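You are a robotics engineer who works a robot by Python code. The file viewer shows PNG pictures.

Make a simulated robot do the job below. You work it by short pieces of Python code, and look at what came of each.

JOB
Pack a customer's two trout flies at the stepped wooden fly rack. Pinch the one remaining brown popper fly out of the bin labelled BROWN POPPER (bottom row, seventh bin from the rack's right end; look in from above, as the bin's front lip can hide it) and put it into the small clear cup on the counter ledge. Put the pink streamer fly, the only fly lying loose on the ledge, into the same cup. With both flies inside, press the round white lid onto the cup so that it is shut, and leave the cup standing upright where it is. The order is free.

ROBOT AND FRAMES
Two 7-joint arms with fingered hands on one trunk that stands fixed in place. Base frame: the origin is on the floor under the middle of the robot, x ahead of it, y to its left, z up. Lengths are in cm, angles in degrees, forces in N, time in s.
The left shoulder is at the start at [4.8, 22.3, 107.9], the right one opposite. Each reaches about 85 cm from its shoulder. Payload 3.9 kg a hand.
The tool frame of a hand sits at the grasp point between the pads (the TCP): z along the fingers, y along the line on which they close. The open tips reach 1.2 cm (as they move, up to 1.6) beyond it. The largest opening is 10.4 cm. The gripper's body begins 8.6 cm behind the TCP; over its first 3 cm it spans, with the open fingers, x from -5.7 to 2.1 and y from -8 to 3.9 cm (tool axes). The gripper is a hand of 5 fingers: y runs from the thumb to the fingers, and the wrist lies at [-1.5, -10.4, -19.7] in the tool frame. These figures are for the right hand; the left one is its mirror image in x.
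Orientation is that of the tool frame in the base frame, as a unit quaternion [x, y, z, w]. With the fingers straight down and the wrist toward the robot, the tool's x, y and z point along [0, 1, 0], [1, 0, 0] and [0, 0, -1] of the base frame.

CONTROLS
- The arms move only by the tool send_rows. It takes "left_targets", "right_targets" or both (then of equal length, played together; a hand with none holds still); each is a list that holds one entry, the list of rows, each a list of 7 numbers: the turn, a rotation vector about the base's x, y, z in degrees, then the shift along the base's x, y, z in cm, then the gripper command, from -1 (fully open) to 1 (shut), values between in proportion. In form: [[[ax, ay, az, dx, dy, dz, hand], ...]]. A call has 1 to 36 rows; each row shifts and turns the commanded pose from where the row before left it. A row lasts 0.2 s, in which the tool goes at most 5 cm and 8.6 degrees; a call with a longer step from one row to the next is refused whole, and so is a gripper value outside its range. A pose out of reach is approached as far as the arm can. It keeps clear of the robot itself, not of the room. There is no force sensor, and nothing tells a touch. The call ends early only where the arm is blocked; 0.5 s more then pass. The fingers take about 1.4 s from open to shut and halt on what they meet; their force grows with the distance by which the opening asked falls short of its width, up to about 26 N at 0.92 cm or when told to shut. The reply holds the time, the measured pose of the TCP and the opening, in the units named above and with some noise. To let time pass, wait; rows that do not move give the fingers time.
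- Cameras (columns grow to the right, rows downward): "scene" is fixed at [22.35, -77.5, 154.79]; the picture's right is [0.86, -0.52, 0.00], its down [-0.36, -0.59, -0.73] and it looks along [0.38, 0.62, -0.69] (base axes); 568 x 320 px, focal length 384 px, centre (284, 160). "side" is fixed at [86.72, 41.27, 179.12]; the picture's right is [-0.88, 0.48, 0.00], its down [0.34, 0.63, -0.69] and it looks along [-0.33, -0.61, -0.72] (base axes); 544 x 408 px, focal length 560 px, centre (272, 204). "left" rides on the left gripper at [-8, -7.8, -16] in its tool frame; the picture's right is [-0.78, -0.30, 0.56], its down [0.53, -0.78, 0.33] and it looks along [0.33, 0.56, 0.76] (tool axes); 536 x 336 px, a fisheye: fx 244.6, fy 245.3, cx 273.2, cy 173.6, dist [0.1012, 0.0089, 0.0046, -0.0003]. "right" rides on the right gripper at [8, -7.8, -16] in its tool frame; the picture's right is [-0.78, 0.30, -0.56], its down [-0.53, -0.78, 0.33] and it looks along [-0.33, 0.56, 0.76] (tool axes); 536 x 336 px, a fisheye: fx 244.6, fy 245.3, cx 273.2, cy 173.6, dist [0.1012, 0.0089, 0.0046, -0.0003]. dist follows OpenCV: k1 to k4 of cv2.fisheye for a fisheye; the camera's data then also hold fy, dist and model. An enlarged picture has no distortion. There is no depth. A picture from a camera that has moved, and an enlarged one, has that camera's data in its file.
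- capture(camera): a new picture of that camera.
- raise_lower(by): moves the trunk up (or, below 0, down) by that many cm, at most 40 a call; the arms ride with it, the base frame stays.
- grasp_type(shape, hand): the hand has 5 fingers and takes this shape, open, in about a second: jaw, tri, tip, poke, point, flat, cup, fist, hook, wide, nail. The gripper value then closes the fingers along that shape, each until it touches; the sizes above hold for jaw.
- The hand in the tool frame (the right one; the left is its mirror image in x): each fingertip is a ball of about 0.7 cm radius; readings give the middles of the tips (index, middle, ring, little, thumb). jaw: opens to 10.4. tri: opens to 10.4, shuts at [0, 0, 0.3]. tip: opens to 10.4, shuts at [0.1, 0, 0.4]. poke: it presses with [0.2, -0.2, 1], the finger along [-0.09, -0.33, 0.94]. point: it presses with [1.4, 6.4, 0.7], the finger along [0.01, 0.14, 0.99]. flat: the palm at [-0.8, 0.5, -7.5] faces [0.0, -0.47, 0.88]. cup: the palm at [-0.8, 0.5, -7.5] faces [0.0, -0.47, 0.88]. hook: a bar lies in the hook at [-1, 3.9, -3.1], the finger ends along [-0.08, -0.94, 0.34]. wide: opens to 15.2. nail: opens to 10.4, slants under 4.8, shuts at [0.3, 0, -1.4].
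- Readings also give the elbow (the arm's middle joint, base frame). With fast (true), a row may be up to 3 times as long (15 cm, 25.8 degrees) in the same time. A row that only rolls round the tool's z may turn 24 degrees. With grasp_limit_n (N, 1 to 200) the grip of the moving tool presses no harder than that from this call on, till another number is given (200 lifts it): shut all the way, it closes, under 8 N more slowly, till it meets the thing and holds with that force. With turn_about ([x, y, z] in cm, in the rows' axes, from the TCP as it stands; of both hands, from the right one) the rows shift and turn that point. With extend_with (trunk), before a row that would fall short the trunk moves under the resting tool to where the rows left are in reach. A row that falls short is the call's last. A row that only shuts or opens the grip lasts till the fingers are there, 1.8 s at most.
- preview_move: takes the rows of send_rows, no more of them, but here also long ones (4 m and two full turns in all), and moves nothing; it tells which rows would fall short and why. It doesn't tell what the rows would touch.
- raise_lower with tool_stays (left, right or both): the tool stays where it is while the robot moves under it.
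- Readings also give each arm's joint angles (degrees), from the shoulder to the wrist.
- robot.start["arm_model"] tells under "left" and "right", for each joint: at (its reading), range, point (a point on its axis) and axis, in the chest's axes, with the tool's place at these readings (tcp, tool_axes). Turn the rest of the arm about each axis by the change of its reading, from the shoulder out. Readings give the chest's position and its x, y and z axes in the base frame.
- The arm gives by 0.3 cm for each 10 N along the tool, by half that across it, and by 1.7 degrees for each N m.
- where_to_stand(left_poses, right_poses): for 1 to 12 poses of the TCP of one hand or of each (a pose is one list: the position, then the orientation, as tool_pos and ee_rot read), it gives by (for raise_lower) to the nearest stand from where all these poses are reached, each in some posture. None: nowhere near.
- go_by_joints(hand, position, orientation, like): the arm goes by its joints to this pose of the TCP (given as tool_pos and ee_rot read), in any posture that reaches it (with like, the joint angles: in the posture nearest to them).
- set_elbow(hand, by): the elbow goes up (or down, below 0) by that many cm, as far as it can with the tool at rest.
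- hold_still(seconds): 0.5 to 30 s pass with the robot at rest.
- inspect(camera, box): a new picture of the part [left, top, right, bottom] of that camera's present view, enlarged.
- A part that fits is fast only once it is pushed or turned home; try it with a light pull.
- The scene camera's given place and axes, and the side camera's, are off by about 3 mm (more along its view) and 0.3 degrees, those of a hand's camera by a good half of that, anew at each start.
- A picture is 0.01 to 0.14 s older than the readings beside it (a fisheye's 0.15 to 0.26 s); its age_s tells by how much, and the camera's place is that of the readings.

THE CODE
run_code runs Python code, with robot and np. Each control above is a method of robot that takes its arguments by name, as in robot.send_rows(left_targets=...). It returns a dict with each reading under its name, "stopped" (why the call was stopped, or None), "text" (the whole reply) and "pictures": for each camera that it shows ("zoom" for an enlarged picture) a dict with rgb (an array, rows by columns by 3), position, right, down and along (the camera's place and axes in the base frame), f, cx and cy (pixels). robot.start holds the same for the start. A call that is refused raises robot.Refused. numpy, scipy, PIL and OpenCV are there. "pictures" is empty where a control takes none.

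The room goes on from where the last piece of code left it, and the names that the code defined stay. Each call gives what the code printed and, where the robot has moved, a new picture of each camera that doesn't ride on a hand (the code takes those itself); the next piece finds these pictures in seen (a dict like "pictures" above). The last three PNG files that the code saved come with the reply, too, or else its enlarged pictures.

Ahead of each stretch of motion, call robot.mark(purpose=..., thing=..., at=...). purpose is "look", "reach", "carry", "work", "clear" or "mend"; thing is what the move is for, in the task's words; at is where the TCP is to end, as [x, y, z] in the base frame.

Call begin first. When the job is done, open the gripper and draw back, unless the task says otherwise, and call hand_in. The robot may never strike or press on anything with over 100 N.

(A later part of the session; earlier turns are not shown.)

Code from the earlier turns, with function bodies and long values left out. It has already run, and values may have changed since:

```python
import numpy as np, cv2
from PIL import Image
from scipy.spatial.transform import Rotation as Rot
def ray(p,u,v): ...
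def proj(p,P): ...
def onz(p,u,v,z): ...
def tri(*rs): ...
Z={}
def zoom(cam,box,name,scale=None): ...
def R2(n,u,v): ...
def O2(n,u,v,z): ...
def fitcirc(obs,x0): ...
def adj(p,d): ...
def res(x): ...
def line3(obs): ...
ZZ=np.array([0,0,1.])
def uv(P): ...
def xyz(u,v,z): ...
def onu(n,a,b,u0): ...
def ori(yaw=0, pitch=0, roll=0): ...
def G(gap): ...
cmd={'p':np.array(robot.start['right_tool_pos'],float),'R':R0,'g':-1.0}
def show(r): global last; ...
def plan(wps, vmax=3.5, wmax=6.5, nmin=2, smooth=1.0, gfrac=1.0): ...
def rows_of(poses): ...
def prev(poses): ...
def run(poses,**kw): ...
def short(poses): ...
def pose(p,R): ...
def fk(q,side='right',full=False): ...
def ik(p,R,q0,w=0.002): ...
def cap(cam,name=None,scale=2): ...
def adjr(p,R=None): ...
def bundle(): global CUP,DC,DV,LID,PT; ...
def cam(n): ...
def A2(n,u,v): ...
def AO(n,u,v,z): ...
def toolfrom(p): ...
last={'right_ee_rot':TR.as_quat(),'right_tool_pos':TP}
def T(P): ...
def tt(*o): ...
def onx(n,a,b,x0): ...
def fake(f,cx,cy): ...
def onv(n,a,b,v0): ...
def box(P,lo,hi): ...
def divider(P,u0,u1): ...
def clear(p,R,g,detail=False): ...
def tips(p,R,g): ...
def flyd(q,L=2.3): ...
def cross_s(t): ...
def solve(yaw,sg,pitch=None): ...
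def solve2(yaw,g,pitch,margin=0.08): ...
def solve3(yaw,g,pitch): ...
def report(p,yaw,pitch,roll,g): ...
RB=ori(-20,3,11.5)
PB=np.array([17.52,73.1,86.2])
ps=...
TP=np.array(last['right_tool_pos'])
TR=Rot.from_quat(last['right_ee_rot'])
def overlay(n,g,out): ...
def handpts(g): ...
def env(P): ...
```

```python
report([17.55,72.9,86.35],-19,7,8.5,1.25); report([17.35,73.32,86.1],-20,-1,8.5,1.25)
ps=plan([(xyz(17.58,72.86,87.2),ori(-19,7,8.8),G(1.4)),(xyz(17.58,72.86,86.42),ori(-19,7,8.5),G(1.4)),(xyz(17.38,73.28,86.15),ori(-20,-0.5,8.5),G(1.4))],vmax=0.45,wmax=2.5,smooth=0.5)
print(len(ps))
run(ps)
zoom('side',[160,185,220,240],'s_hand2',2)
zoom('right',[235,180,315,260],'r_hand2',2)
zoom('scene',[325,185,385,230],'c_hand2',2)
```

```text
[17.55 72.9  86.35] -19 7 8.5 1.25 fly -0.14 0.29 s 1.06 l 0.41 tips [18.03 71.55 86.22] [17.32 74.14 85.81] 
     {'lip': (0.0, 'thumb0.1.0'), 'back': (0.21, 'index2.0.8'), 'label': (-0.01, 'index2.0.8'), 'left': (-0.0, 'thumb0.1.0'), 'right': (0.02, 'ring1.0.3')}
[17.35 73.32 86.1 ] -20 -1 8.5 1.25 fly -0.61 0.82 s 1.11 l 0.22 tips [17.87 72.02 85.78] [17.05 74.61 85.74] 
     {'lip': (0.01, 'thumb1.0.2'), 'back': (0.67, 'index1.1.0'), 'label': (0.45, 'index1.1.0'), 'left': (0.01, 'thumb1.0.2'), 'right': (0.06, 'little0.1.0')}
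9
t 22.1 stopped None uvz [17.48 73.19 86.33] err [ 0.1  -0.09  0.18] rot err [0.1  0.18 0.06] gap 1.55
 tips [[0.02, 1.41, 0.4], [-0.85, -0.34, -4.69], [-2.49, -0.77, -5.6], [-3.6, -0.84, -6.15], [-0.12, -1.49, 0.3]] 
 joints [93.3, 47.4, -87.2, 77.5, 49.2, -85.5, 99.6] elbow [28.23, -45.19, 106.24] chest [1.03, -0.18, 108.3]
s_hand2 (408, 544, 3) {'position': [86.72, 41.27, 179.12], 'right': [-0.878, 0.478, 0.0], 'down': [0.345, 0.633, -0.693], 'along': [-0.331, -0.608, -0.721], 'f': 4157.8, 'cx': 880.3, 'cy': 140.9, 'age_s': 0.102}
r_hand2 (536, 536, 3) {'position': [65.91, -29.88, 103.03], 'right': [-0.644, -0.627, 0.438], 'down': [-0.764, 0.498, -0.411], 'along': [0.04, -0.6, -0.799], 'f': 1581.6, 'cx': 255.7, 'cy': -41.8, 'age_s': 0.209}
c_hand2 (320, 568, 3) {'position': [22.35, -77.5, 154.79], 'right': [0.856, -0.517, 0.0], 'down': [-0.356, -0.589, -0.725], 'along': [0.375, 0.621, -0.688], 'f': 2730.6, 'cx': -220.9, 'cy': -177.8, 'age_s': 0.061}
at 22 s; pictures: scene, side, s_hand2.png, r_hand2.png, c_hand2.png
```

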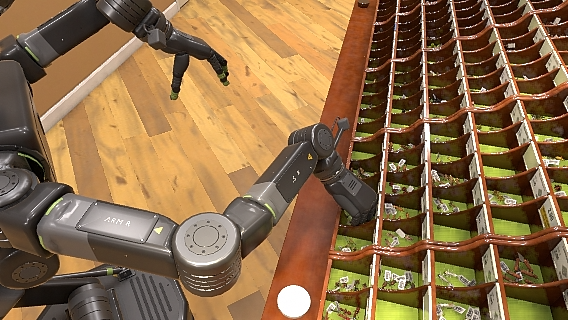

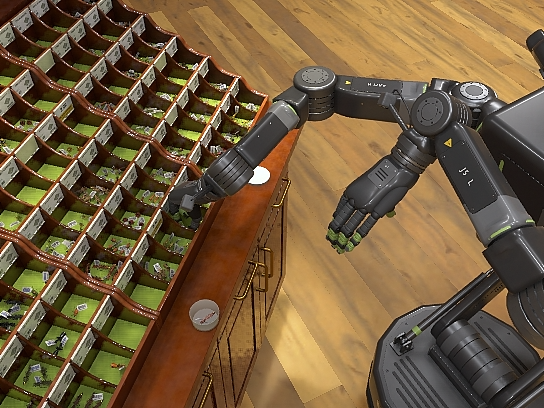

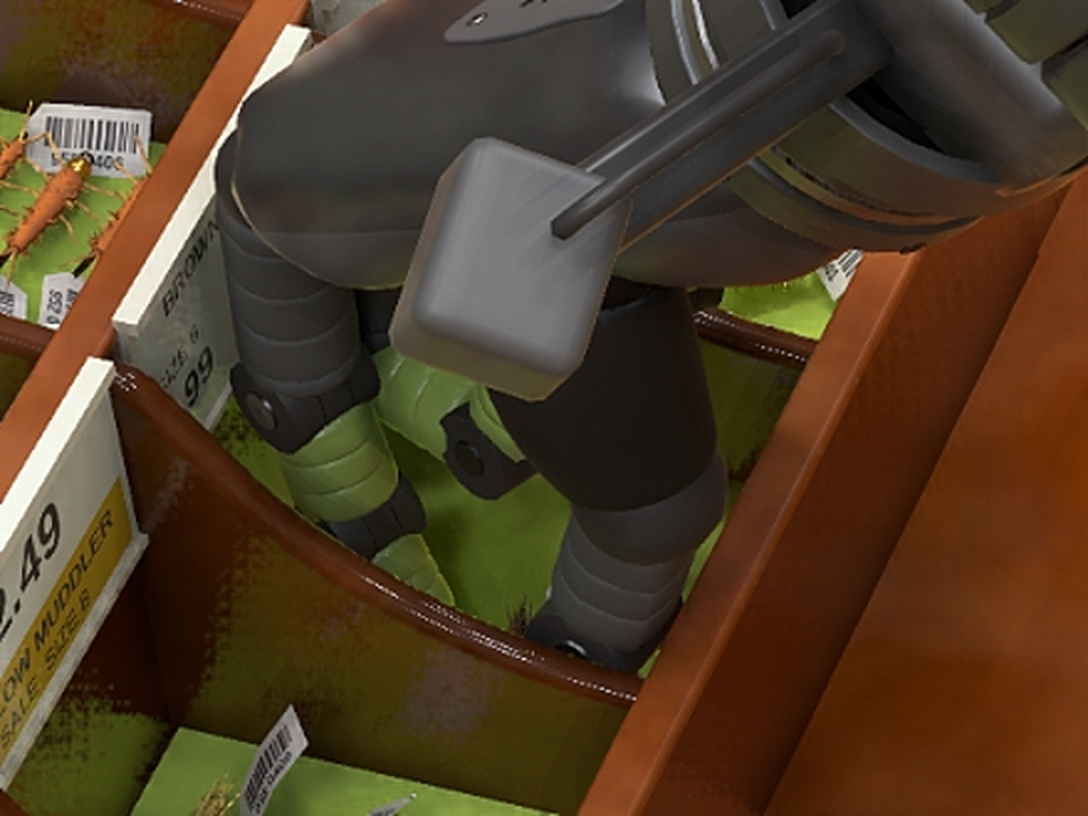

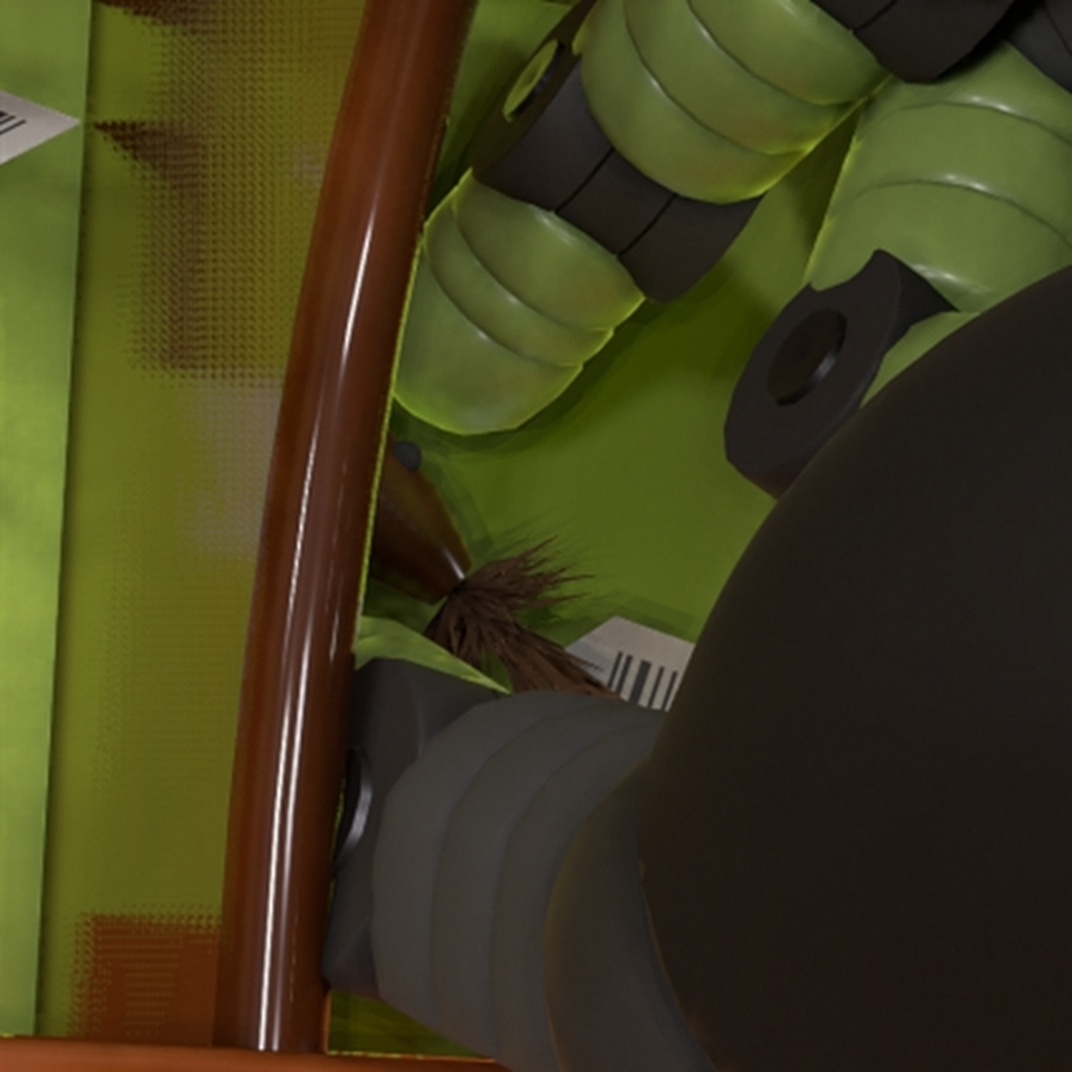

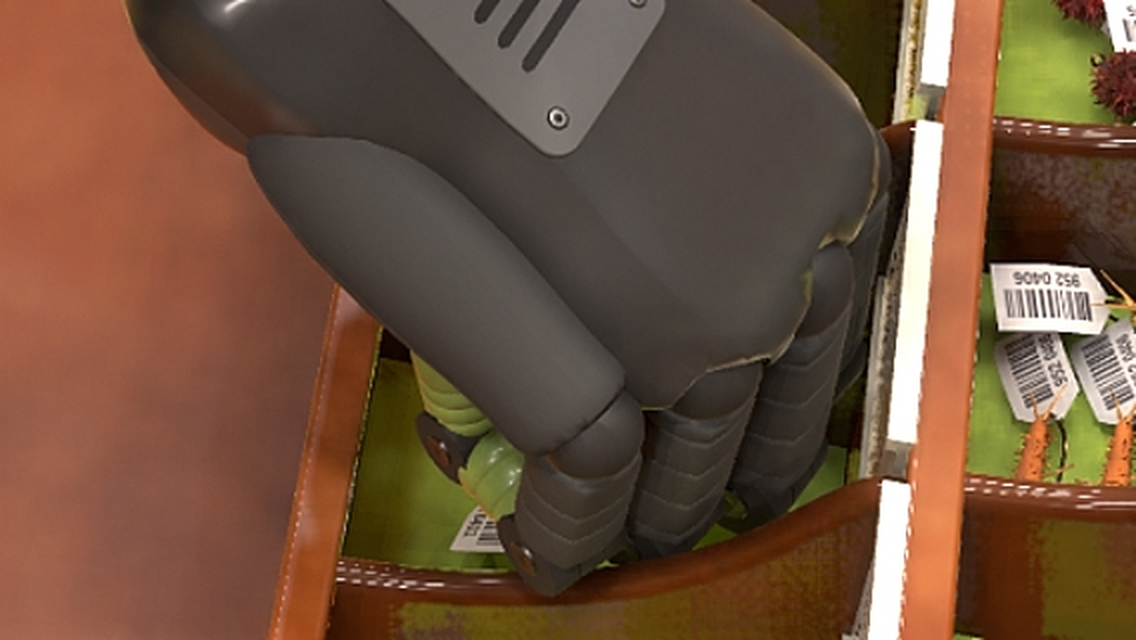

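```python
TP=np.array(last['right_tool_pos']); TR=Rot.from_quat(last['right_ee_rot'])
for nm,a,b,z in [('neck',455,590,85.73),('eyeR',407,456,85.87),('root',495,622,85.72),('tail',590,690,85.88),('head',395,520,85.58)]:
    P=AO('r_hand2',a,b,z); print(nm,uv(P),T(P))
for i in (0,4): print(uv(TP+TR.apply(last['right_fingertips'][i])))
print('lip',uv(AO('r_hand2',330,1052,88.02)),'nb floor',uv(AO('r_hand2',36,1035,85.07)),uv(AO('r_hand2',88,0,85.07)))
print('tag',uv(tri(A2('c_hand2',449,549),A2('c_hand2',449,549),(xyz(15,72,0),ZZ))[0]),uv(AO('c_hand2',449,549,86.19)))
```

```text
neck [17.33 72.92 85.73] [-0.32 -0.2   0.56]
eyeR [17.72 73.68 85.87] [0.32 0.38 0.51]
root [17.06 72.75 85.72] [-0.63 -0.27  0.52]
tail [16.49 72.35 85.88] [-1.27 -0.45  0.27]
head [17.67 73.36 85.58] [0.13 0.09 0.78]
[17.07 74.54 85.95]
[17.92 71.76 86.01]
lip [19.1  69.87 88.02] nb floor [19.65 70.29 85.07] [19.66 76.77 85.07]
tag [15.01 71.61 85.54] [14.51 71.4  86.19]
at 22 s; pictures: none, as the robot has not moved
```

```python
for a in [([17.48,73.19,86.33],-20,-0.5,8.5,1.45),([17.25,73.2,86.08],-21,-1,6.5,1.45),([17.25,73.2,86.08],-21,-1,6.5,1.0)]:
    print(clear(np.array(a[0]),ori(*a[1:4]),a[4],True))
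run(plan([(xyz(17.2,73.27,85.9),ori(-21,-1.2,6.5),G(1.4))],vmax=0.25,wmax=1.5))
TP=np.array(last['right_tool_pos']); TR=Rot.from_quat(last['right_ee_rot'])
for i in (0,4): print(uv(TP+TR.apply(last['right_fingertips'][i])))
zoom('right',[235,180,315,260],'r_hand2',2)
```

```text
{'lip': (-0.11, 'thumb1.0.2'), 'back': (0.69, 'index1.1.0'), 'label': (0.47, 'index1.1.0'), 'left': (-0.13, 'thumb0.1.0'), 'right': (0.21, 'ring1.0.2')}
{'lip': (-0.16, 'thumb1.0.2'), 'back': (0.68, 'index1.1.0'), 'label': (0.46, 'index1.1.0'), 'left': (-0.04, 'thumb1.0.2'), 'right': (0.08, 'ring1.0.2')}
{'lip': (0.04, 'thumb1.0.2'), 'back': (0.79, 'index2.0.8'), 'label': (0.57, 'index2.0.8'), 'left': (0.04, 'thumb1.0.2'), 'right': (0.11, 'ring1.0.2')}
t 23.1 stopped None uvz [17.3  73.11 86.35] err [ 0.1  -0.16  0.45] rot err [ 0.22 -0.35  0.36] gap 1.41
 tips [[0.02, 1.41, 0.4], [-0.85, -0.34, -4.69], [-2.56, -0.78, -5.44], [-3.6, -0.84, -6.15], [0.08, -1.49, 0.3]] 
 joints [93.6, 46.3, -87.7, 76.6, 48.7, -87.3, 99.6] elbow [28.71, -44.57, 105.83] chest [0.98, -0.08, 108.42]
[16.86 74.46 85.98]
[17.94 71.76 86.03]
r_hand2 (536, 536, 3) {'position': [66.22, -29.43, 102.9], 'right': [-0.646, -0.605, 0.465], 'down': [-0.763, 0.498, -0.412], 'along': [0.017, -0.621, -0.784], 'f': 1581.6, 'cx': 255.7, 'cy': -41.8, 'age_s': 0.196}
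at 23 s; pictures: scene, side, r_hand2.png
```

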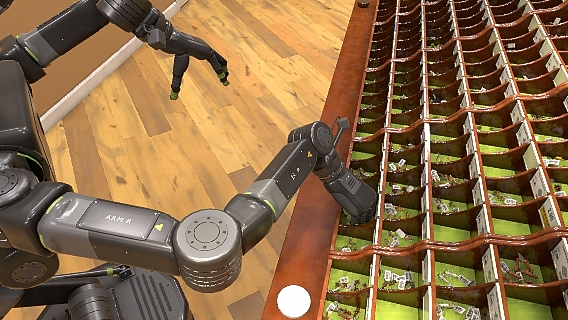

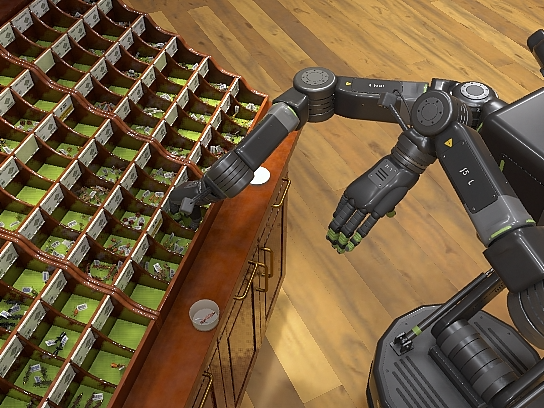

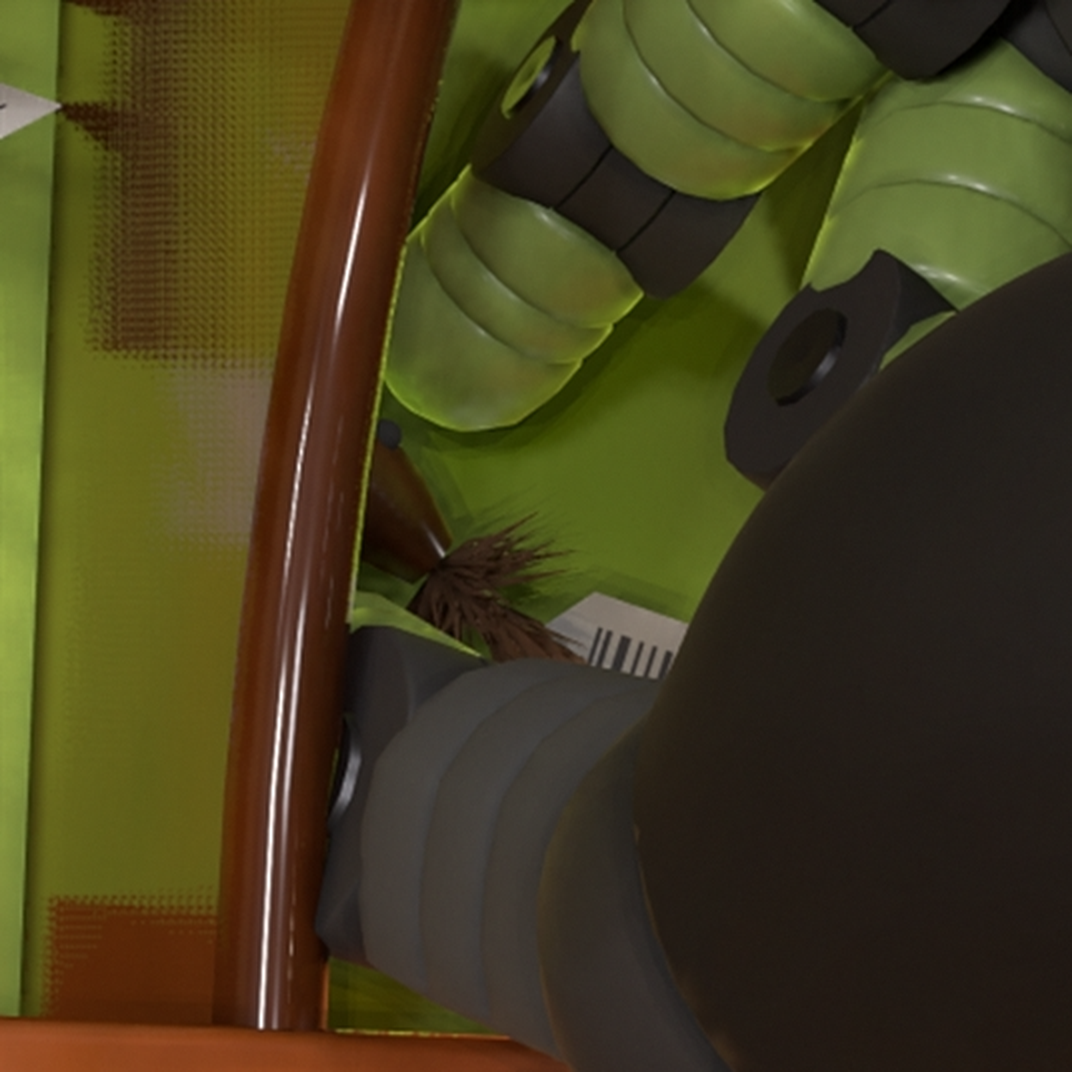

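```python
P1=xyz(17.2,73.2,86.3); R1=ori(-21,-1.2,6.5)
run([((cmd['p']+P1)/2,R1,G(1.4)),(P1,R1,G(1.4)),(P1,R1,1.0)],grasp_limit_n=2)
TP=np.array(last['right_tool_pos']); TR=Rot.from_quat(last['right_ee_rot'])
for i in (0,4): print(uv(TP+TR.apply(last['right_fingertips'][i])))
zoom('right',[235,180,315,260],'r_hand2',2)
```

```text
t 24.4 stopped None uvz [17.32 73.23 86.27] err [ 0.12  0.03 -0.03] rot err [-0.11  0.16  0.13] gap 0.48
 tips [[0.07, 1.03, 0.46], [-0.89, -0.38, -4.81], [-2.51, -0.71, -5.57], [-3.6, -0.84, -6.15], [0.02, -1.17, 0.35]] 
 joints [93.7, 46.2, -87.7, 76.5, 48.8, -87.8, 99.4] elbow [28.83, -44.52, 106.58] chest [1.19, -0.14, 108.42]
[17.06 74.24 85.84]
[17.8  72.16 85.9 ]
r_hand2 (536, 536, 3) {'position': [66.28, -29.51, 102.97], 'right': [-0.644, -0.602, 0.472], 'down': [-0.765, 0.499, -0.408], 'along': [0.01, -0.624, -0.782], 'f': 1581.6, 'cx': 255.7, 'cy': -41.8, 'age_s': 0.185}
at 24 s; pictures: scene, side, r_hand2.png
```

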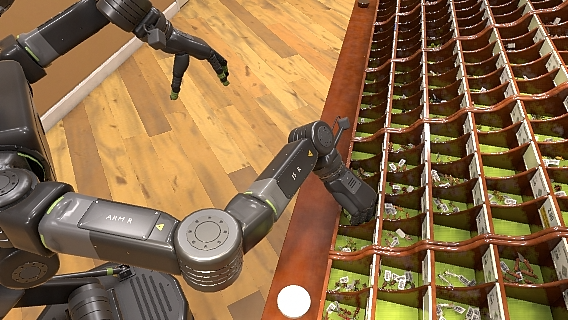

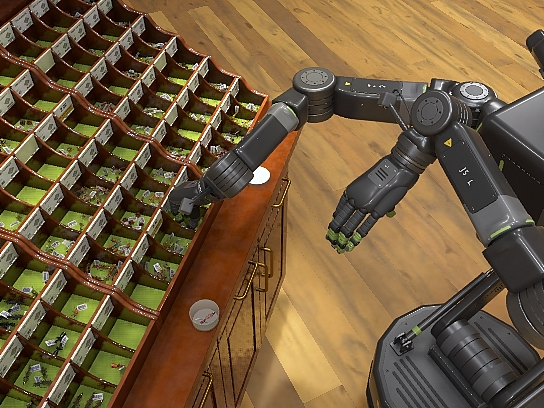

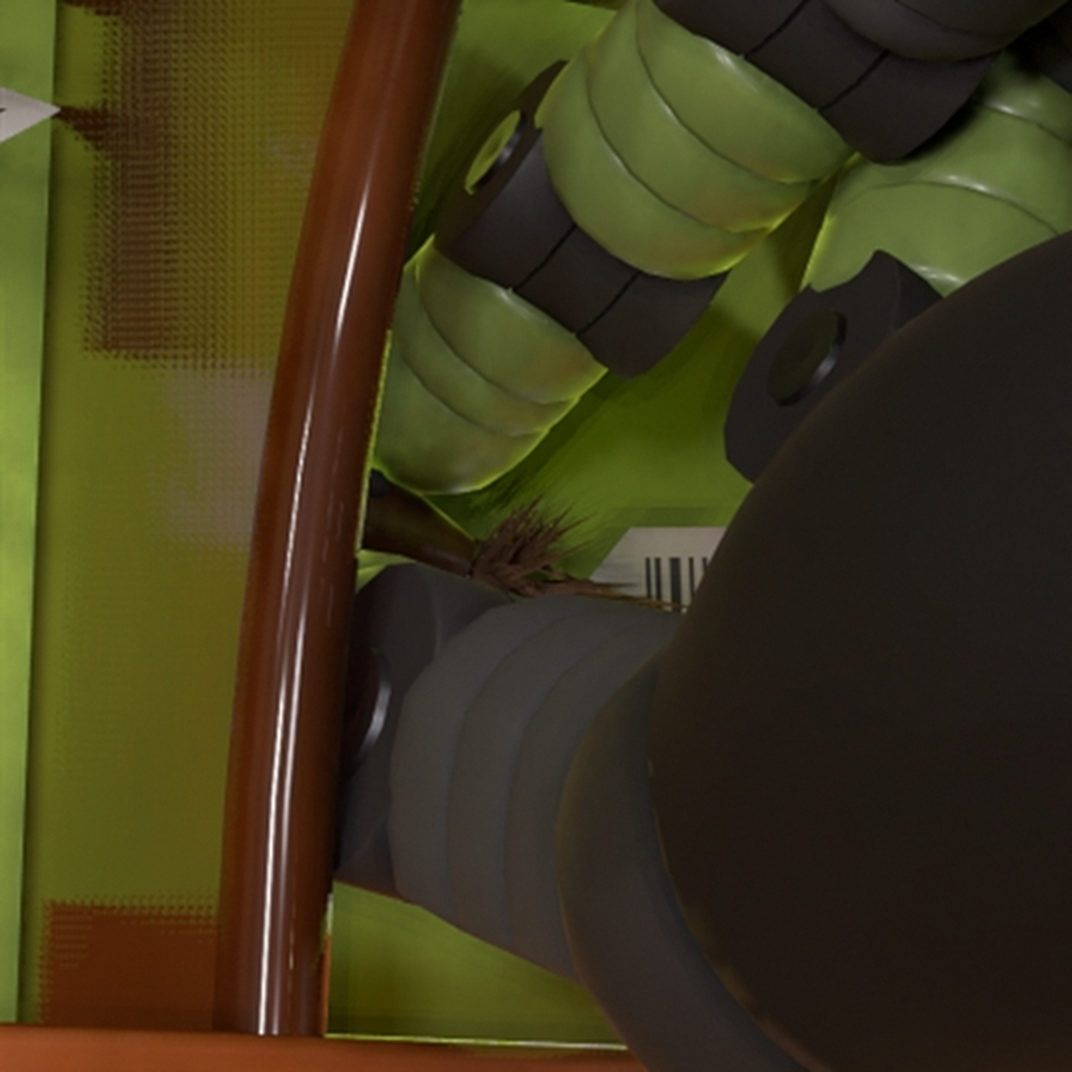

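```python
P2=xyz(17.15,73.2,86.05)
run([(P2,R1,1.0),(P2,R1,1.0)])
TP=np.array(last['right_tool_pos']); TR=Rot.from_quat(last['right_ee_rot'])
for i in (0,4): print(uv(TP+TR.apply(last['right_fingertips'][i])))
zoom('right',[235,180,315,260],'r_a',2)
robot.mark(purpose='carry',thing='brown popper fly',at=[float(a) for a in xyz(36.7,61.5,86.6)])
run([(xyz(17.1,73.2,z),R1,1.0) for z in (86.6,87.4,88.3,89.2,89.9)])
zoom('right',[235,180,315,260],'r_b',2)
zoom('side',[165,190,215,235],'s_b',2)
```

```text
t 25.1 stopped None uvz [17.14 73.26 86.2 ] err [-0.01  0.06  0.15] rot err [0.03 0.08 0.11] gap 0.58
 tips [[0.07, 1.03, 0.46], [-0.91, -0.28, -5.01], [-2.56, -0.77, -5.8], [-3.61, -0.81, -6.39], [0.02, -1.1, 0.38]] 
 joints [93.6, 46.3, -87.7, 76.5, 48.6, -87.7, 99.5] elbow [28.77, -44.48, 106.2] chest [1.03, -0.19, 108.28]
[16.88 74.27 85.77]
[17.59 72.26 85.8 ]
r_a (536, 536, 3) {'position': [66.25, -29.67, 102.79], 'right': [-0.646, -0.6, 0.472], 'down': [-0.764, 0.501, -0.408], 'along': [0.008, -0.624, -0.782], 'f': 1581.6, 'cx': 255.7, 'cy': -41.8, 'age_s': 0.188}
t 26.5 stopped None uvz [17.06 73.22 89.88] err [-0.04  0.02 -0.02] rot err [0.15 0.11 0.  ] gap 0.58
 tips [[0.07, 1.03, 0.46], [-0.91, -0.28, -5.01], [-2.52, -0.68, -5.78], [-3.61, -0.81, -6.39], [0.05, -1.12, 0.31]] 
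 joints [96.5, 46.6, -85.7, 77.0, 49.8, -91.3, 96.9] elbow [28.55, -44.55, 107.81] chest [1.07, -0.21, 108.4]
r_b (536, 536, 3) {'position': [66.01, -29.75, 106.45], 'right': [-0.647, -0.601, 0.47], 'down': [-0.763, 0.503, -0.406], 'along': [0.008, -0.621, -0.784], 'f': 1581.6, 'cx': 255.7, 'cy': -41.8, 'age_s': 0.21}
s_b (408, 544, 3) {'position': [86.72, 41.27, 179.12], 'right': [-0.878, 0.478, 0.0], 'down': [0.345, 0.633, -0.693], 'along': [-0.331, -0.608, -0.721], 'f': 5081.7, 'cx': 1015.5, 'cy': 126.9, 'age_s': 0.07}
at 26 s; pictures: scene, side, r_a.png, r_b.png, s_b.png
```

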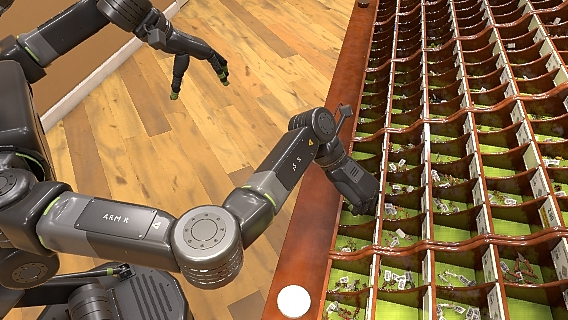

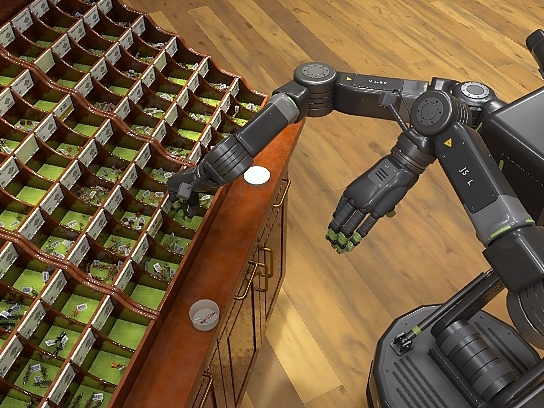

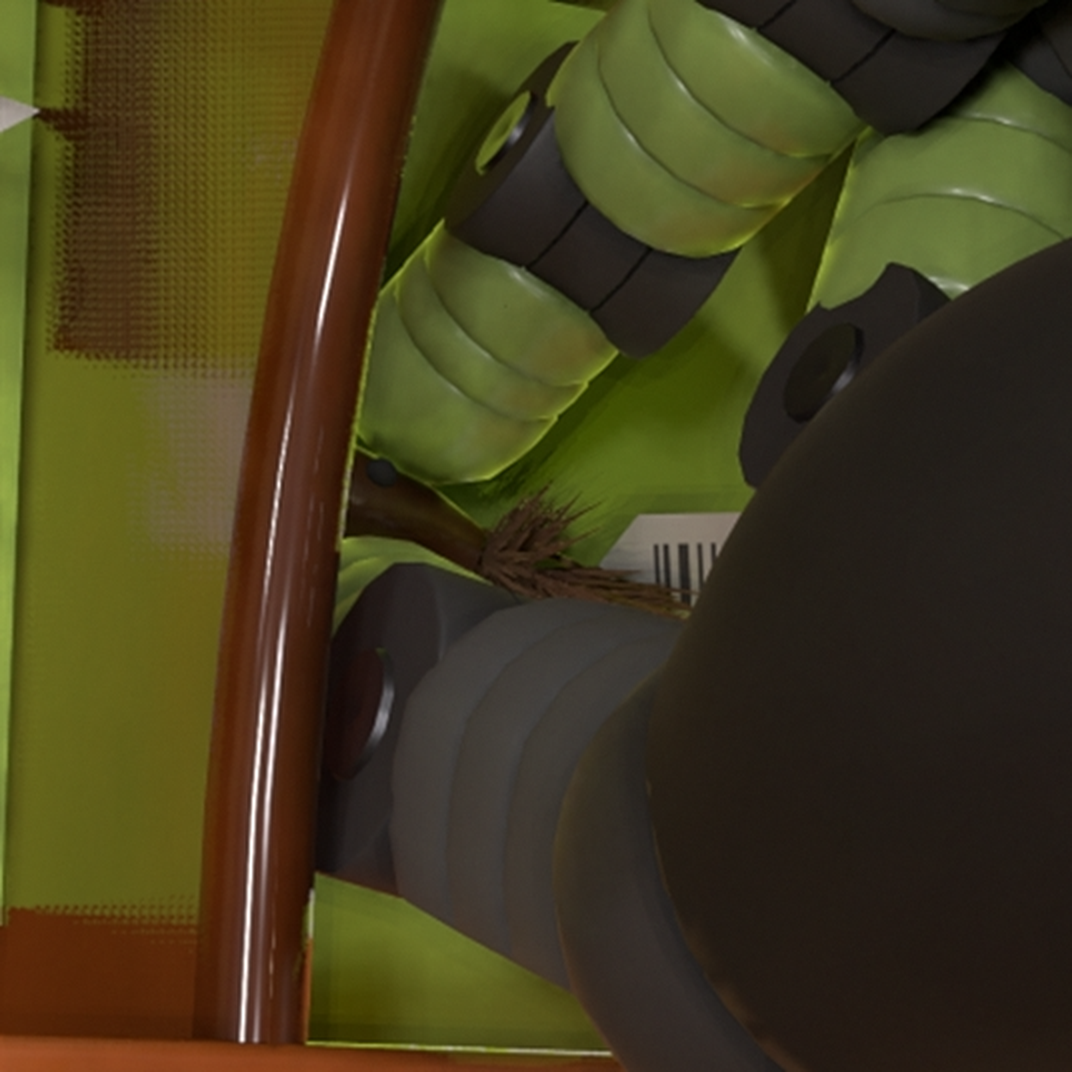

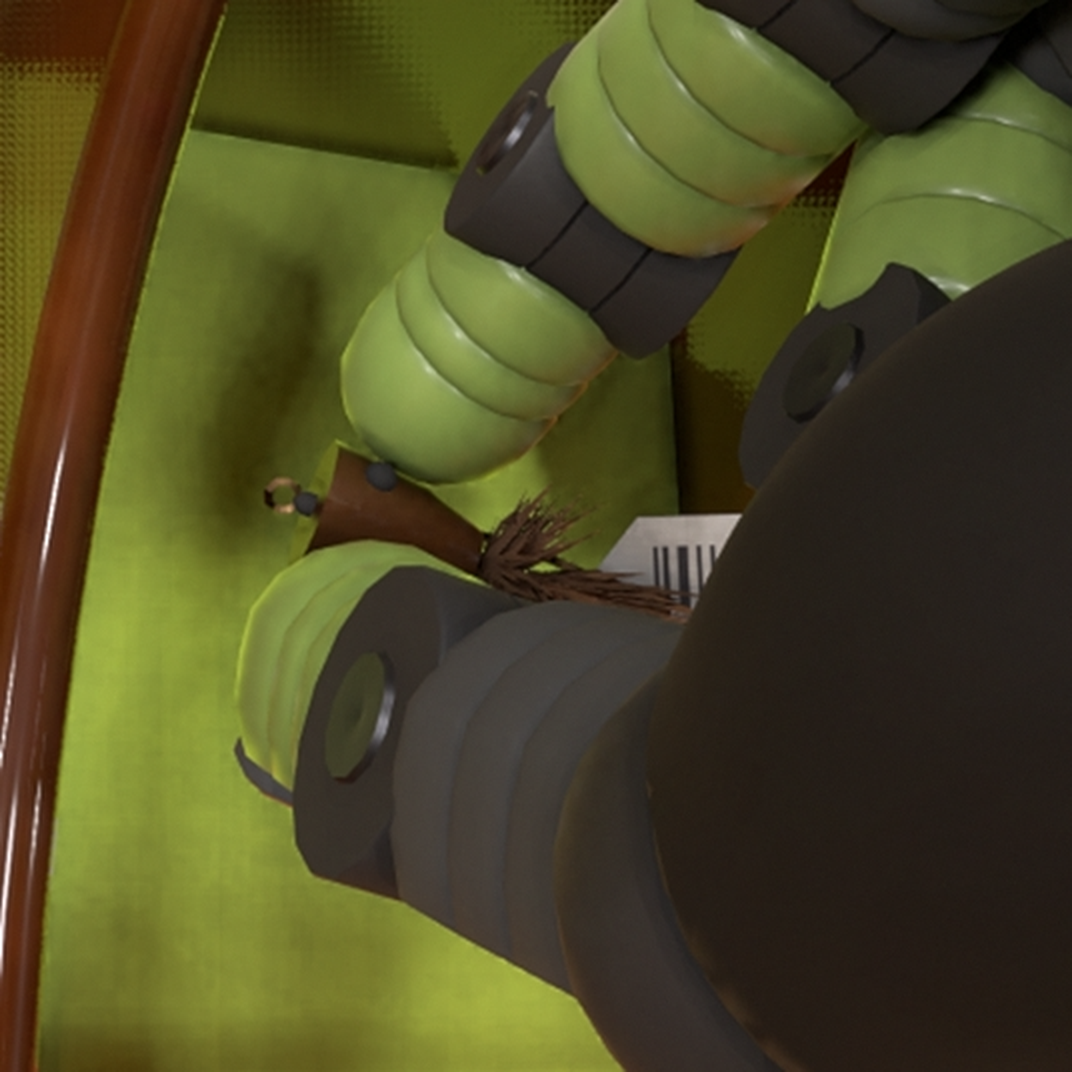

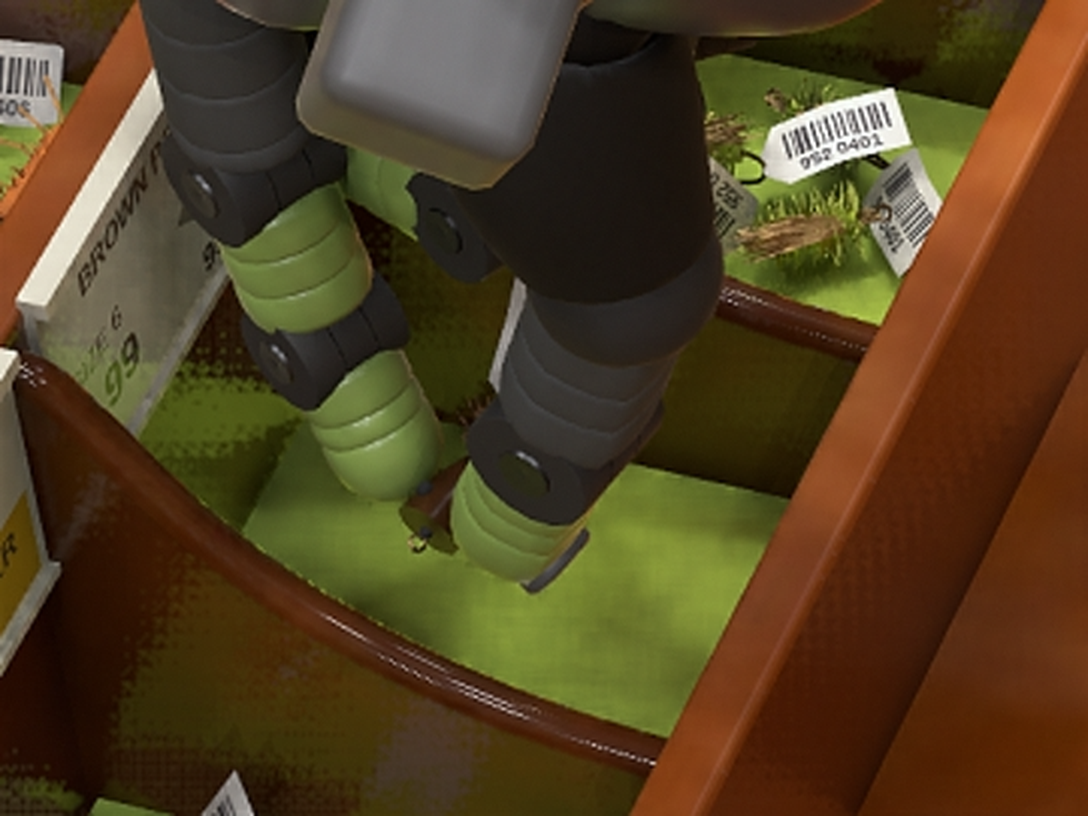

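```python
PD=xyz(37.35,61.35,87.0)
ps=plan([(xyz(18.0,68.0,90.5),ori(-17,-1,5),1.0),(xyz(24,64,90.0),ori(-10,0,2),1.0),(xyz(37.35,61.35,89.0),ori(),1.0)],vmax=3.8,smooth=0.6)
ps=ps[:-1]+[(xyz(37.3,61.36,88.8),ori(),1.0),(xyz(37.35,61.35,87.8),ori(),1.0),(PD,ori(),1.0)]
for p,R,g in ps: print(uv(p))
s=short(ps); print(s)
if s.startswith('every'):
    run(ps)
    zoom('side',[175,275,235,335],'s_hand2',2)
    zoom('right',[205,160,335,290],'r_hand2',2)
    zoom('scene',[290,125,350,170],'c_hand2',2)
```

```text
[17.3  72.06 90.03]
[17.95 69.16 90.34]
[20.04 66.64 90.33]
[23.01 64.73 90.08]
[26.28 63.55 89.83]
[29.75 62.86 89.57]
[33.22 62.17 89.31]
[36.21 61.58 89.09]
[37.3  61.36 88.8 ]
[37.35 61.35 87.8 ]
[37.35 61.35 87.  ]
every row is in reach
t 29.1 stopped None uvz [37.53 61.41 87.09] err [0.18 0.06 0.09] rot err [ 0.09 -0.21 -0.08] gap 0.58
 tips [[0.07, 1.03, 0.46], [-0.91, -0.28, -5.01], [-2.52, -0.68, -5.78], [-3.61, -0.81, -6.39], [-0.02, -1.0, 0.4]] 
 joints [95.7, 14.8, -88.6, 55.3, 51.0, -87.0, 86.6] elbow [36.89, -28.63, 107.27] chest [0.9, -0.06, 108.52]
s_hand2 (408, 544, 3) {'position': [86.72, 41.27, 179.12], 'right': [-0.878, 0.478, 0.0], 'down': [0.345, 0.633, -0.693], 'along': [-0.331, -0.608, -0.721], 'f': 3811.3, 'cx': 727.6, 'cy': -482.8, 'age_s': 0.064}
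r_hand2 (536, 536, 3) {'position': [70.05, -5.85, 102.94], 'right': [-0.341, -0.759, 0.555], 'down': [-0.927, 0.172, -0.334], 'along': [0.158, -0.628, -0.762], 'f': 939.4, 'cx': 281.3, 'cy': 54.7, 'age_s': 0.204}
c_hand2 (320, 568, 3) {'position': [22.35, -77.5, 154.79], 'right': [0.856, -0.517, 0.0], 'down': [-0.356, -0.589, -0.725], 'along': [0.375, 0.621, -0.688], 'f': 2730.6, 'cx': 28.0, 'cy': 248.9, 'age_s': 0.089}
at 29 s; pictures: scene, side, s_hand2.png, r_hand2.png, c_hand2.png
```

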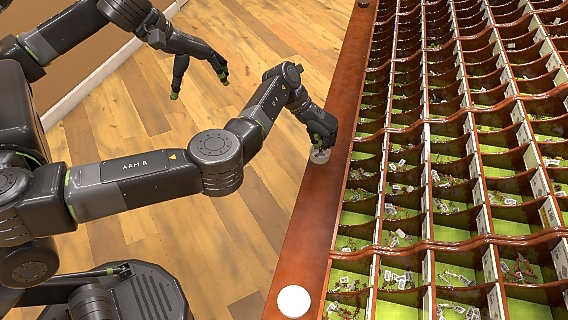

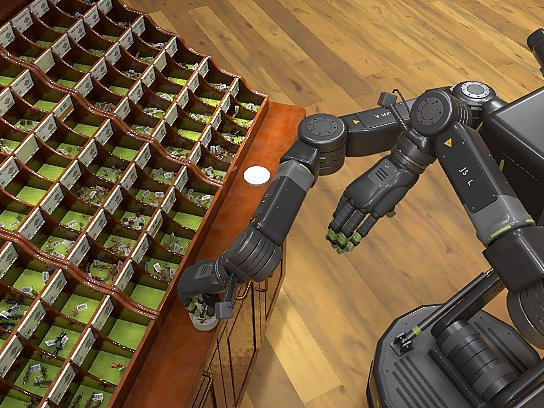

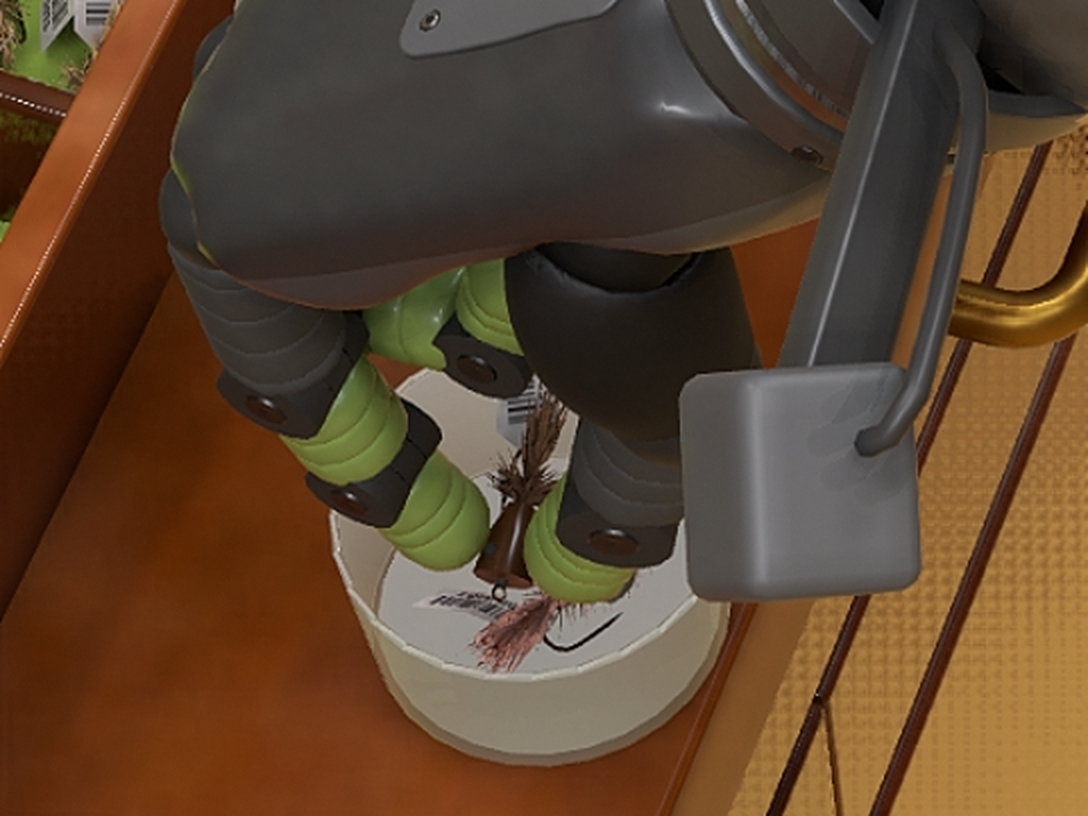

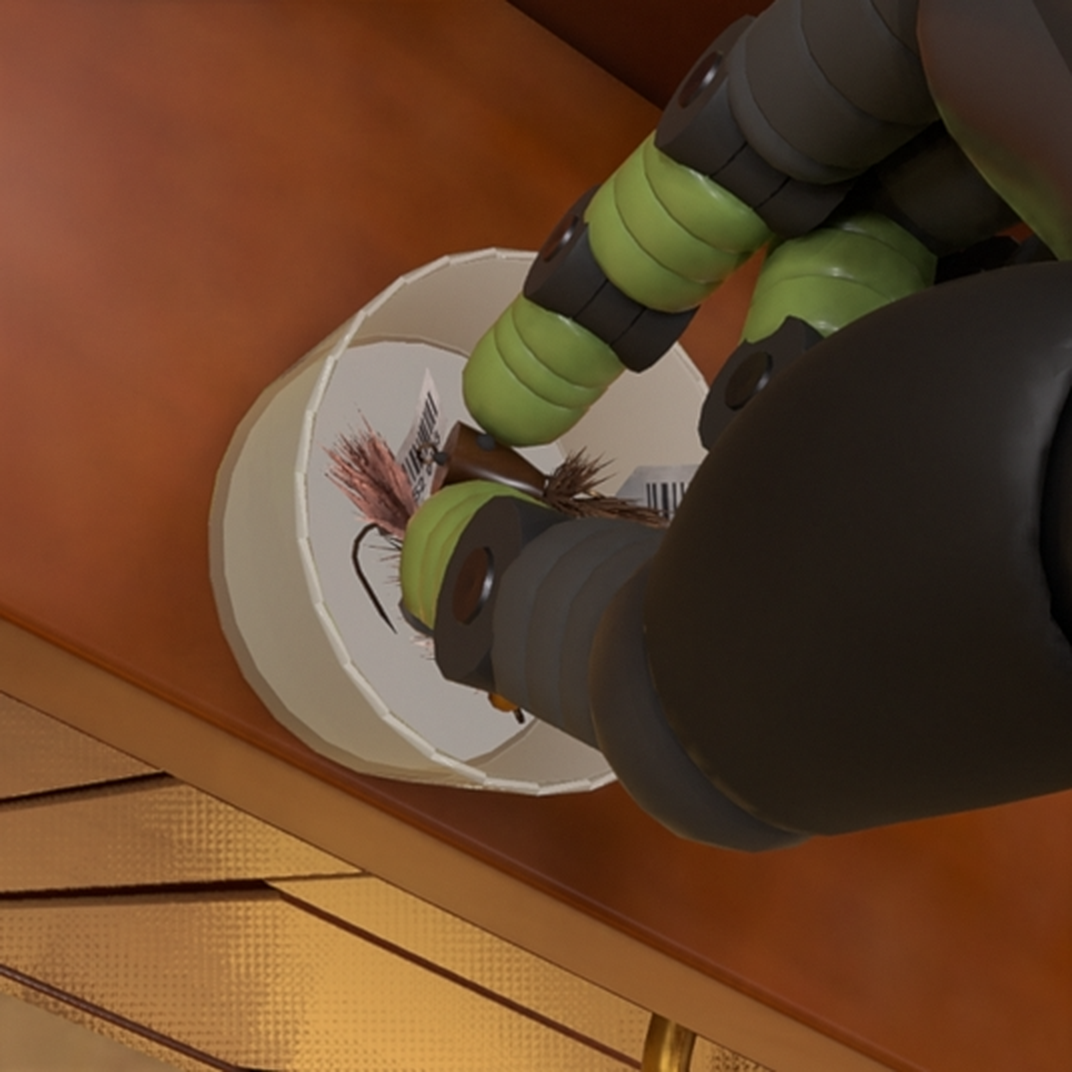

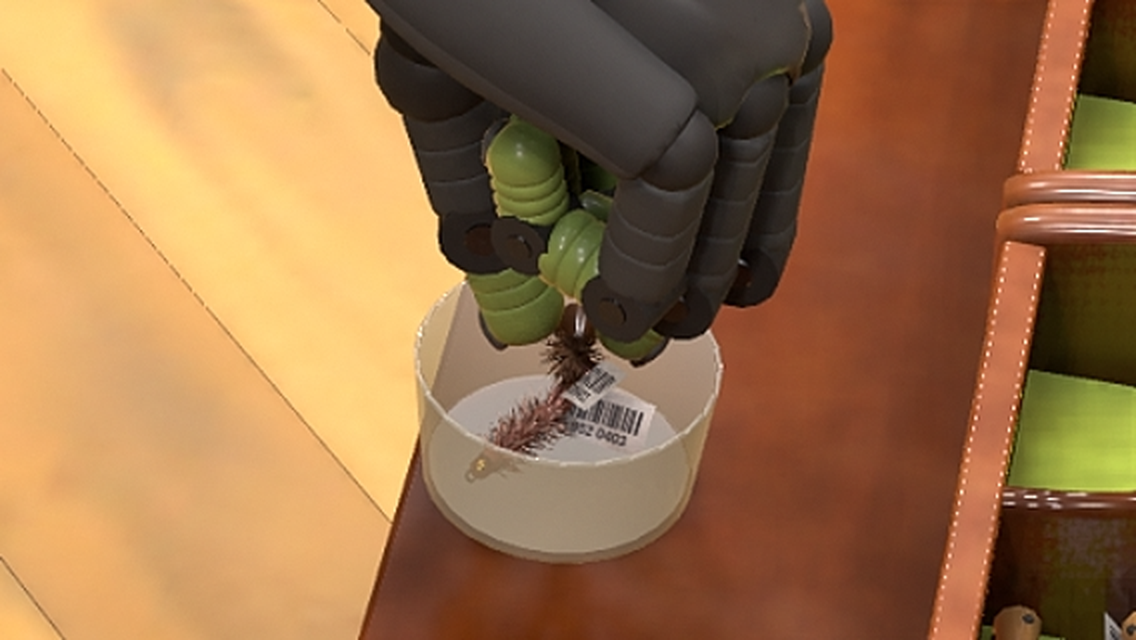

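```python
robot.mark(purpose='clear',thing='brown popper fly',at=[float(a) for a in xyz(37.35,61.35,87.0)])
run([(xyz(37.25,61.35,86.85),ori(),G(1.35)),(xyz(37.25,61.35,86.85),ori(),G(1.35)),(xyz(37.25,61.35,86.85),ori(),G(1.35))])
zoom('side',[175,275,235,335],'s_hand2',2)
zoom('scene',[290,125,350,170],'c_hand2',2)
```

```text
t 30.2 stopped None uvz [37.36 61.55 86.9 ] err [0.11 0.2  0.05] rot err [ 0.09 -0.21 -0.08] gap 1.26
 tips [[0.12, 1.29, 0.32], [-0.77, -0.36, -4.93], [-2.52, -0.71, -5.68], [-3.72, -0.79, -6.27], [-0.03, -1.43, 0.21]] 
 joints [95.5, 15.1, -88.6, 55.8, 50.9, -86.9, 86.9] elbow [36.91, -29.02, 106.85] chest [0.9, -0.06, 108.52]
s_hand2 (408, 544, 3) {'position': [86.72, 41.27, 179.12], 'right': [-0.878, 0.478, 0.0], 'down': [0.345, 0.633, -0.693], 'along': [-0.331, -0.608, -0.721], 'f': 3811.3, 'cx': 727.6, 'cy': -482.8, 'age_s': 0.101}
c_hand2 (320, 568, 3) {'position': [22.35, -77.5, 154.79], 'right': [0.856, -0.517, 0.0], 'down': [-0.356, -0.589, -0.725], 'along': [0.375, 0.621, -0.688], 'f': 2730.6, 'cx': 28.0, 'cy': 248.9, 'age_s': 0.06}
at 30 s; pictures: scene, side, s_hand2.png, c_hand2.png
```

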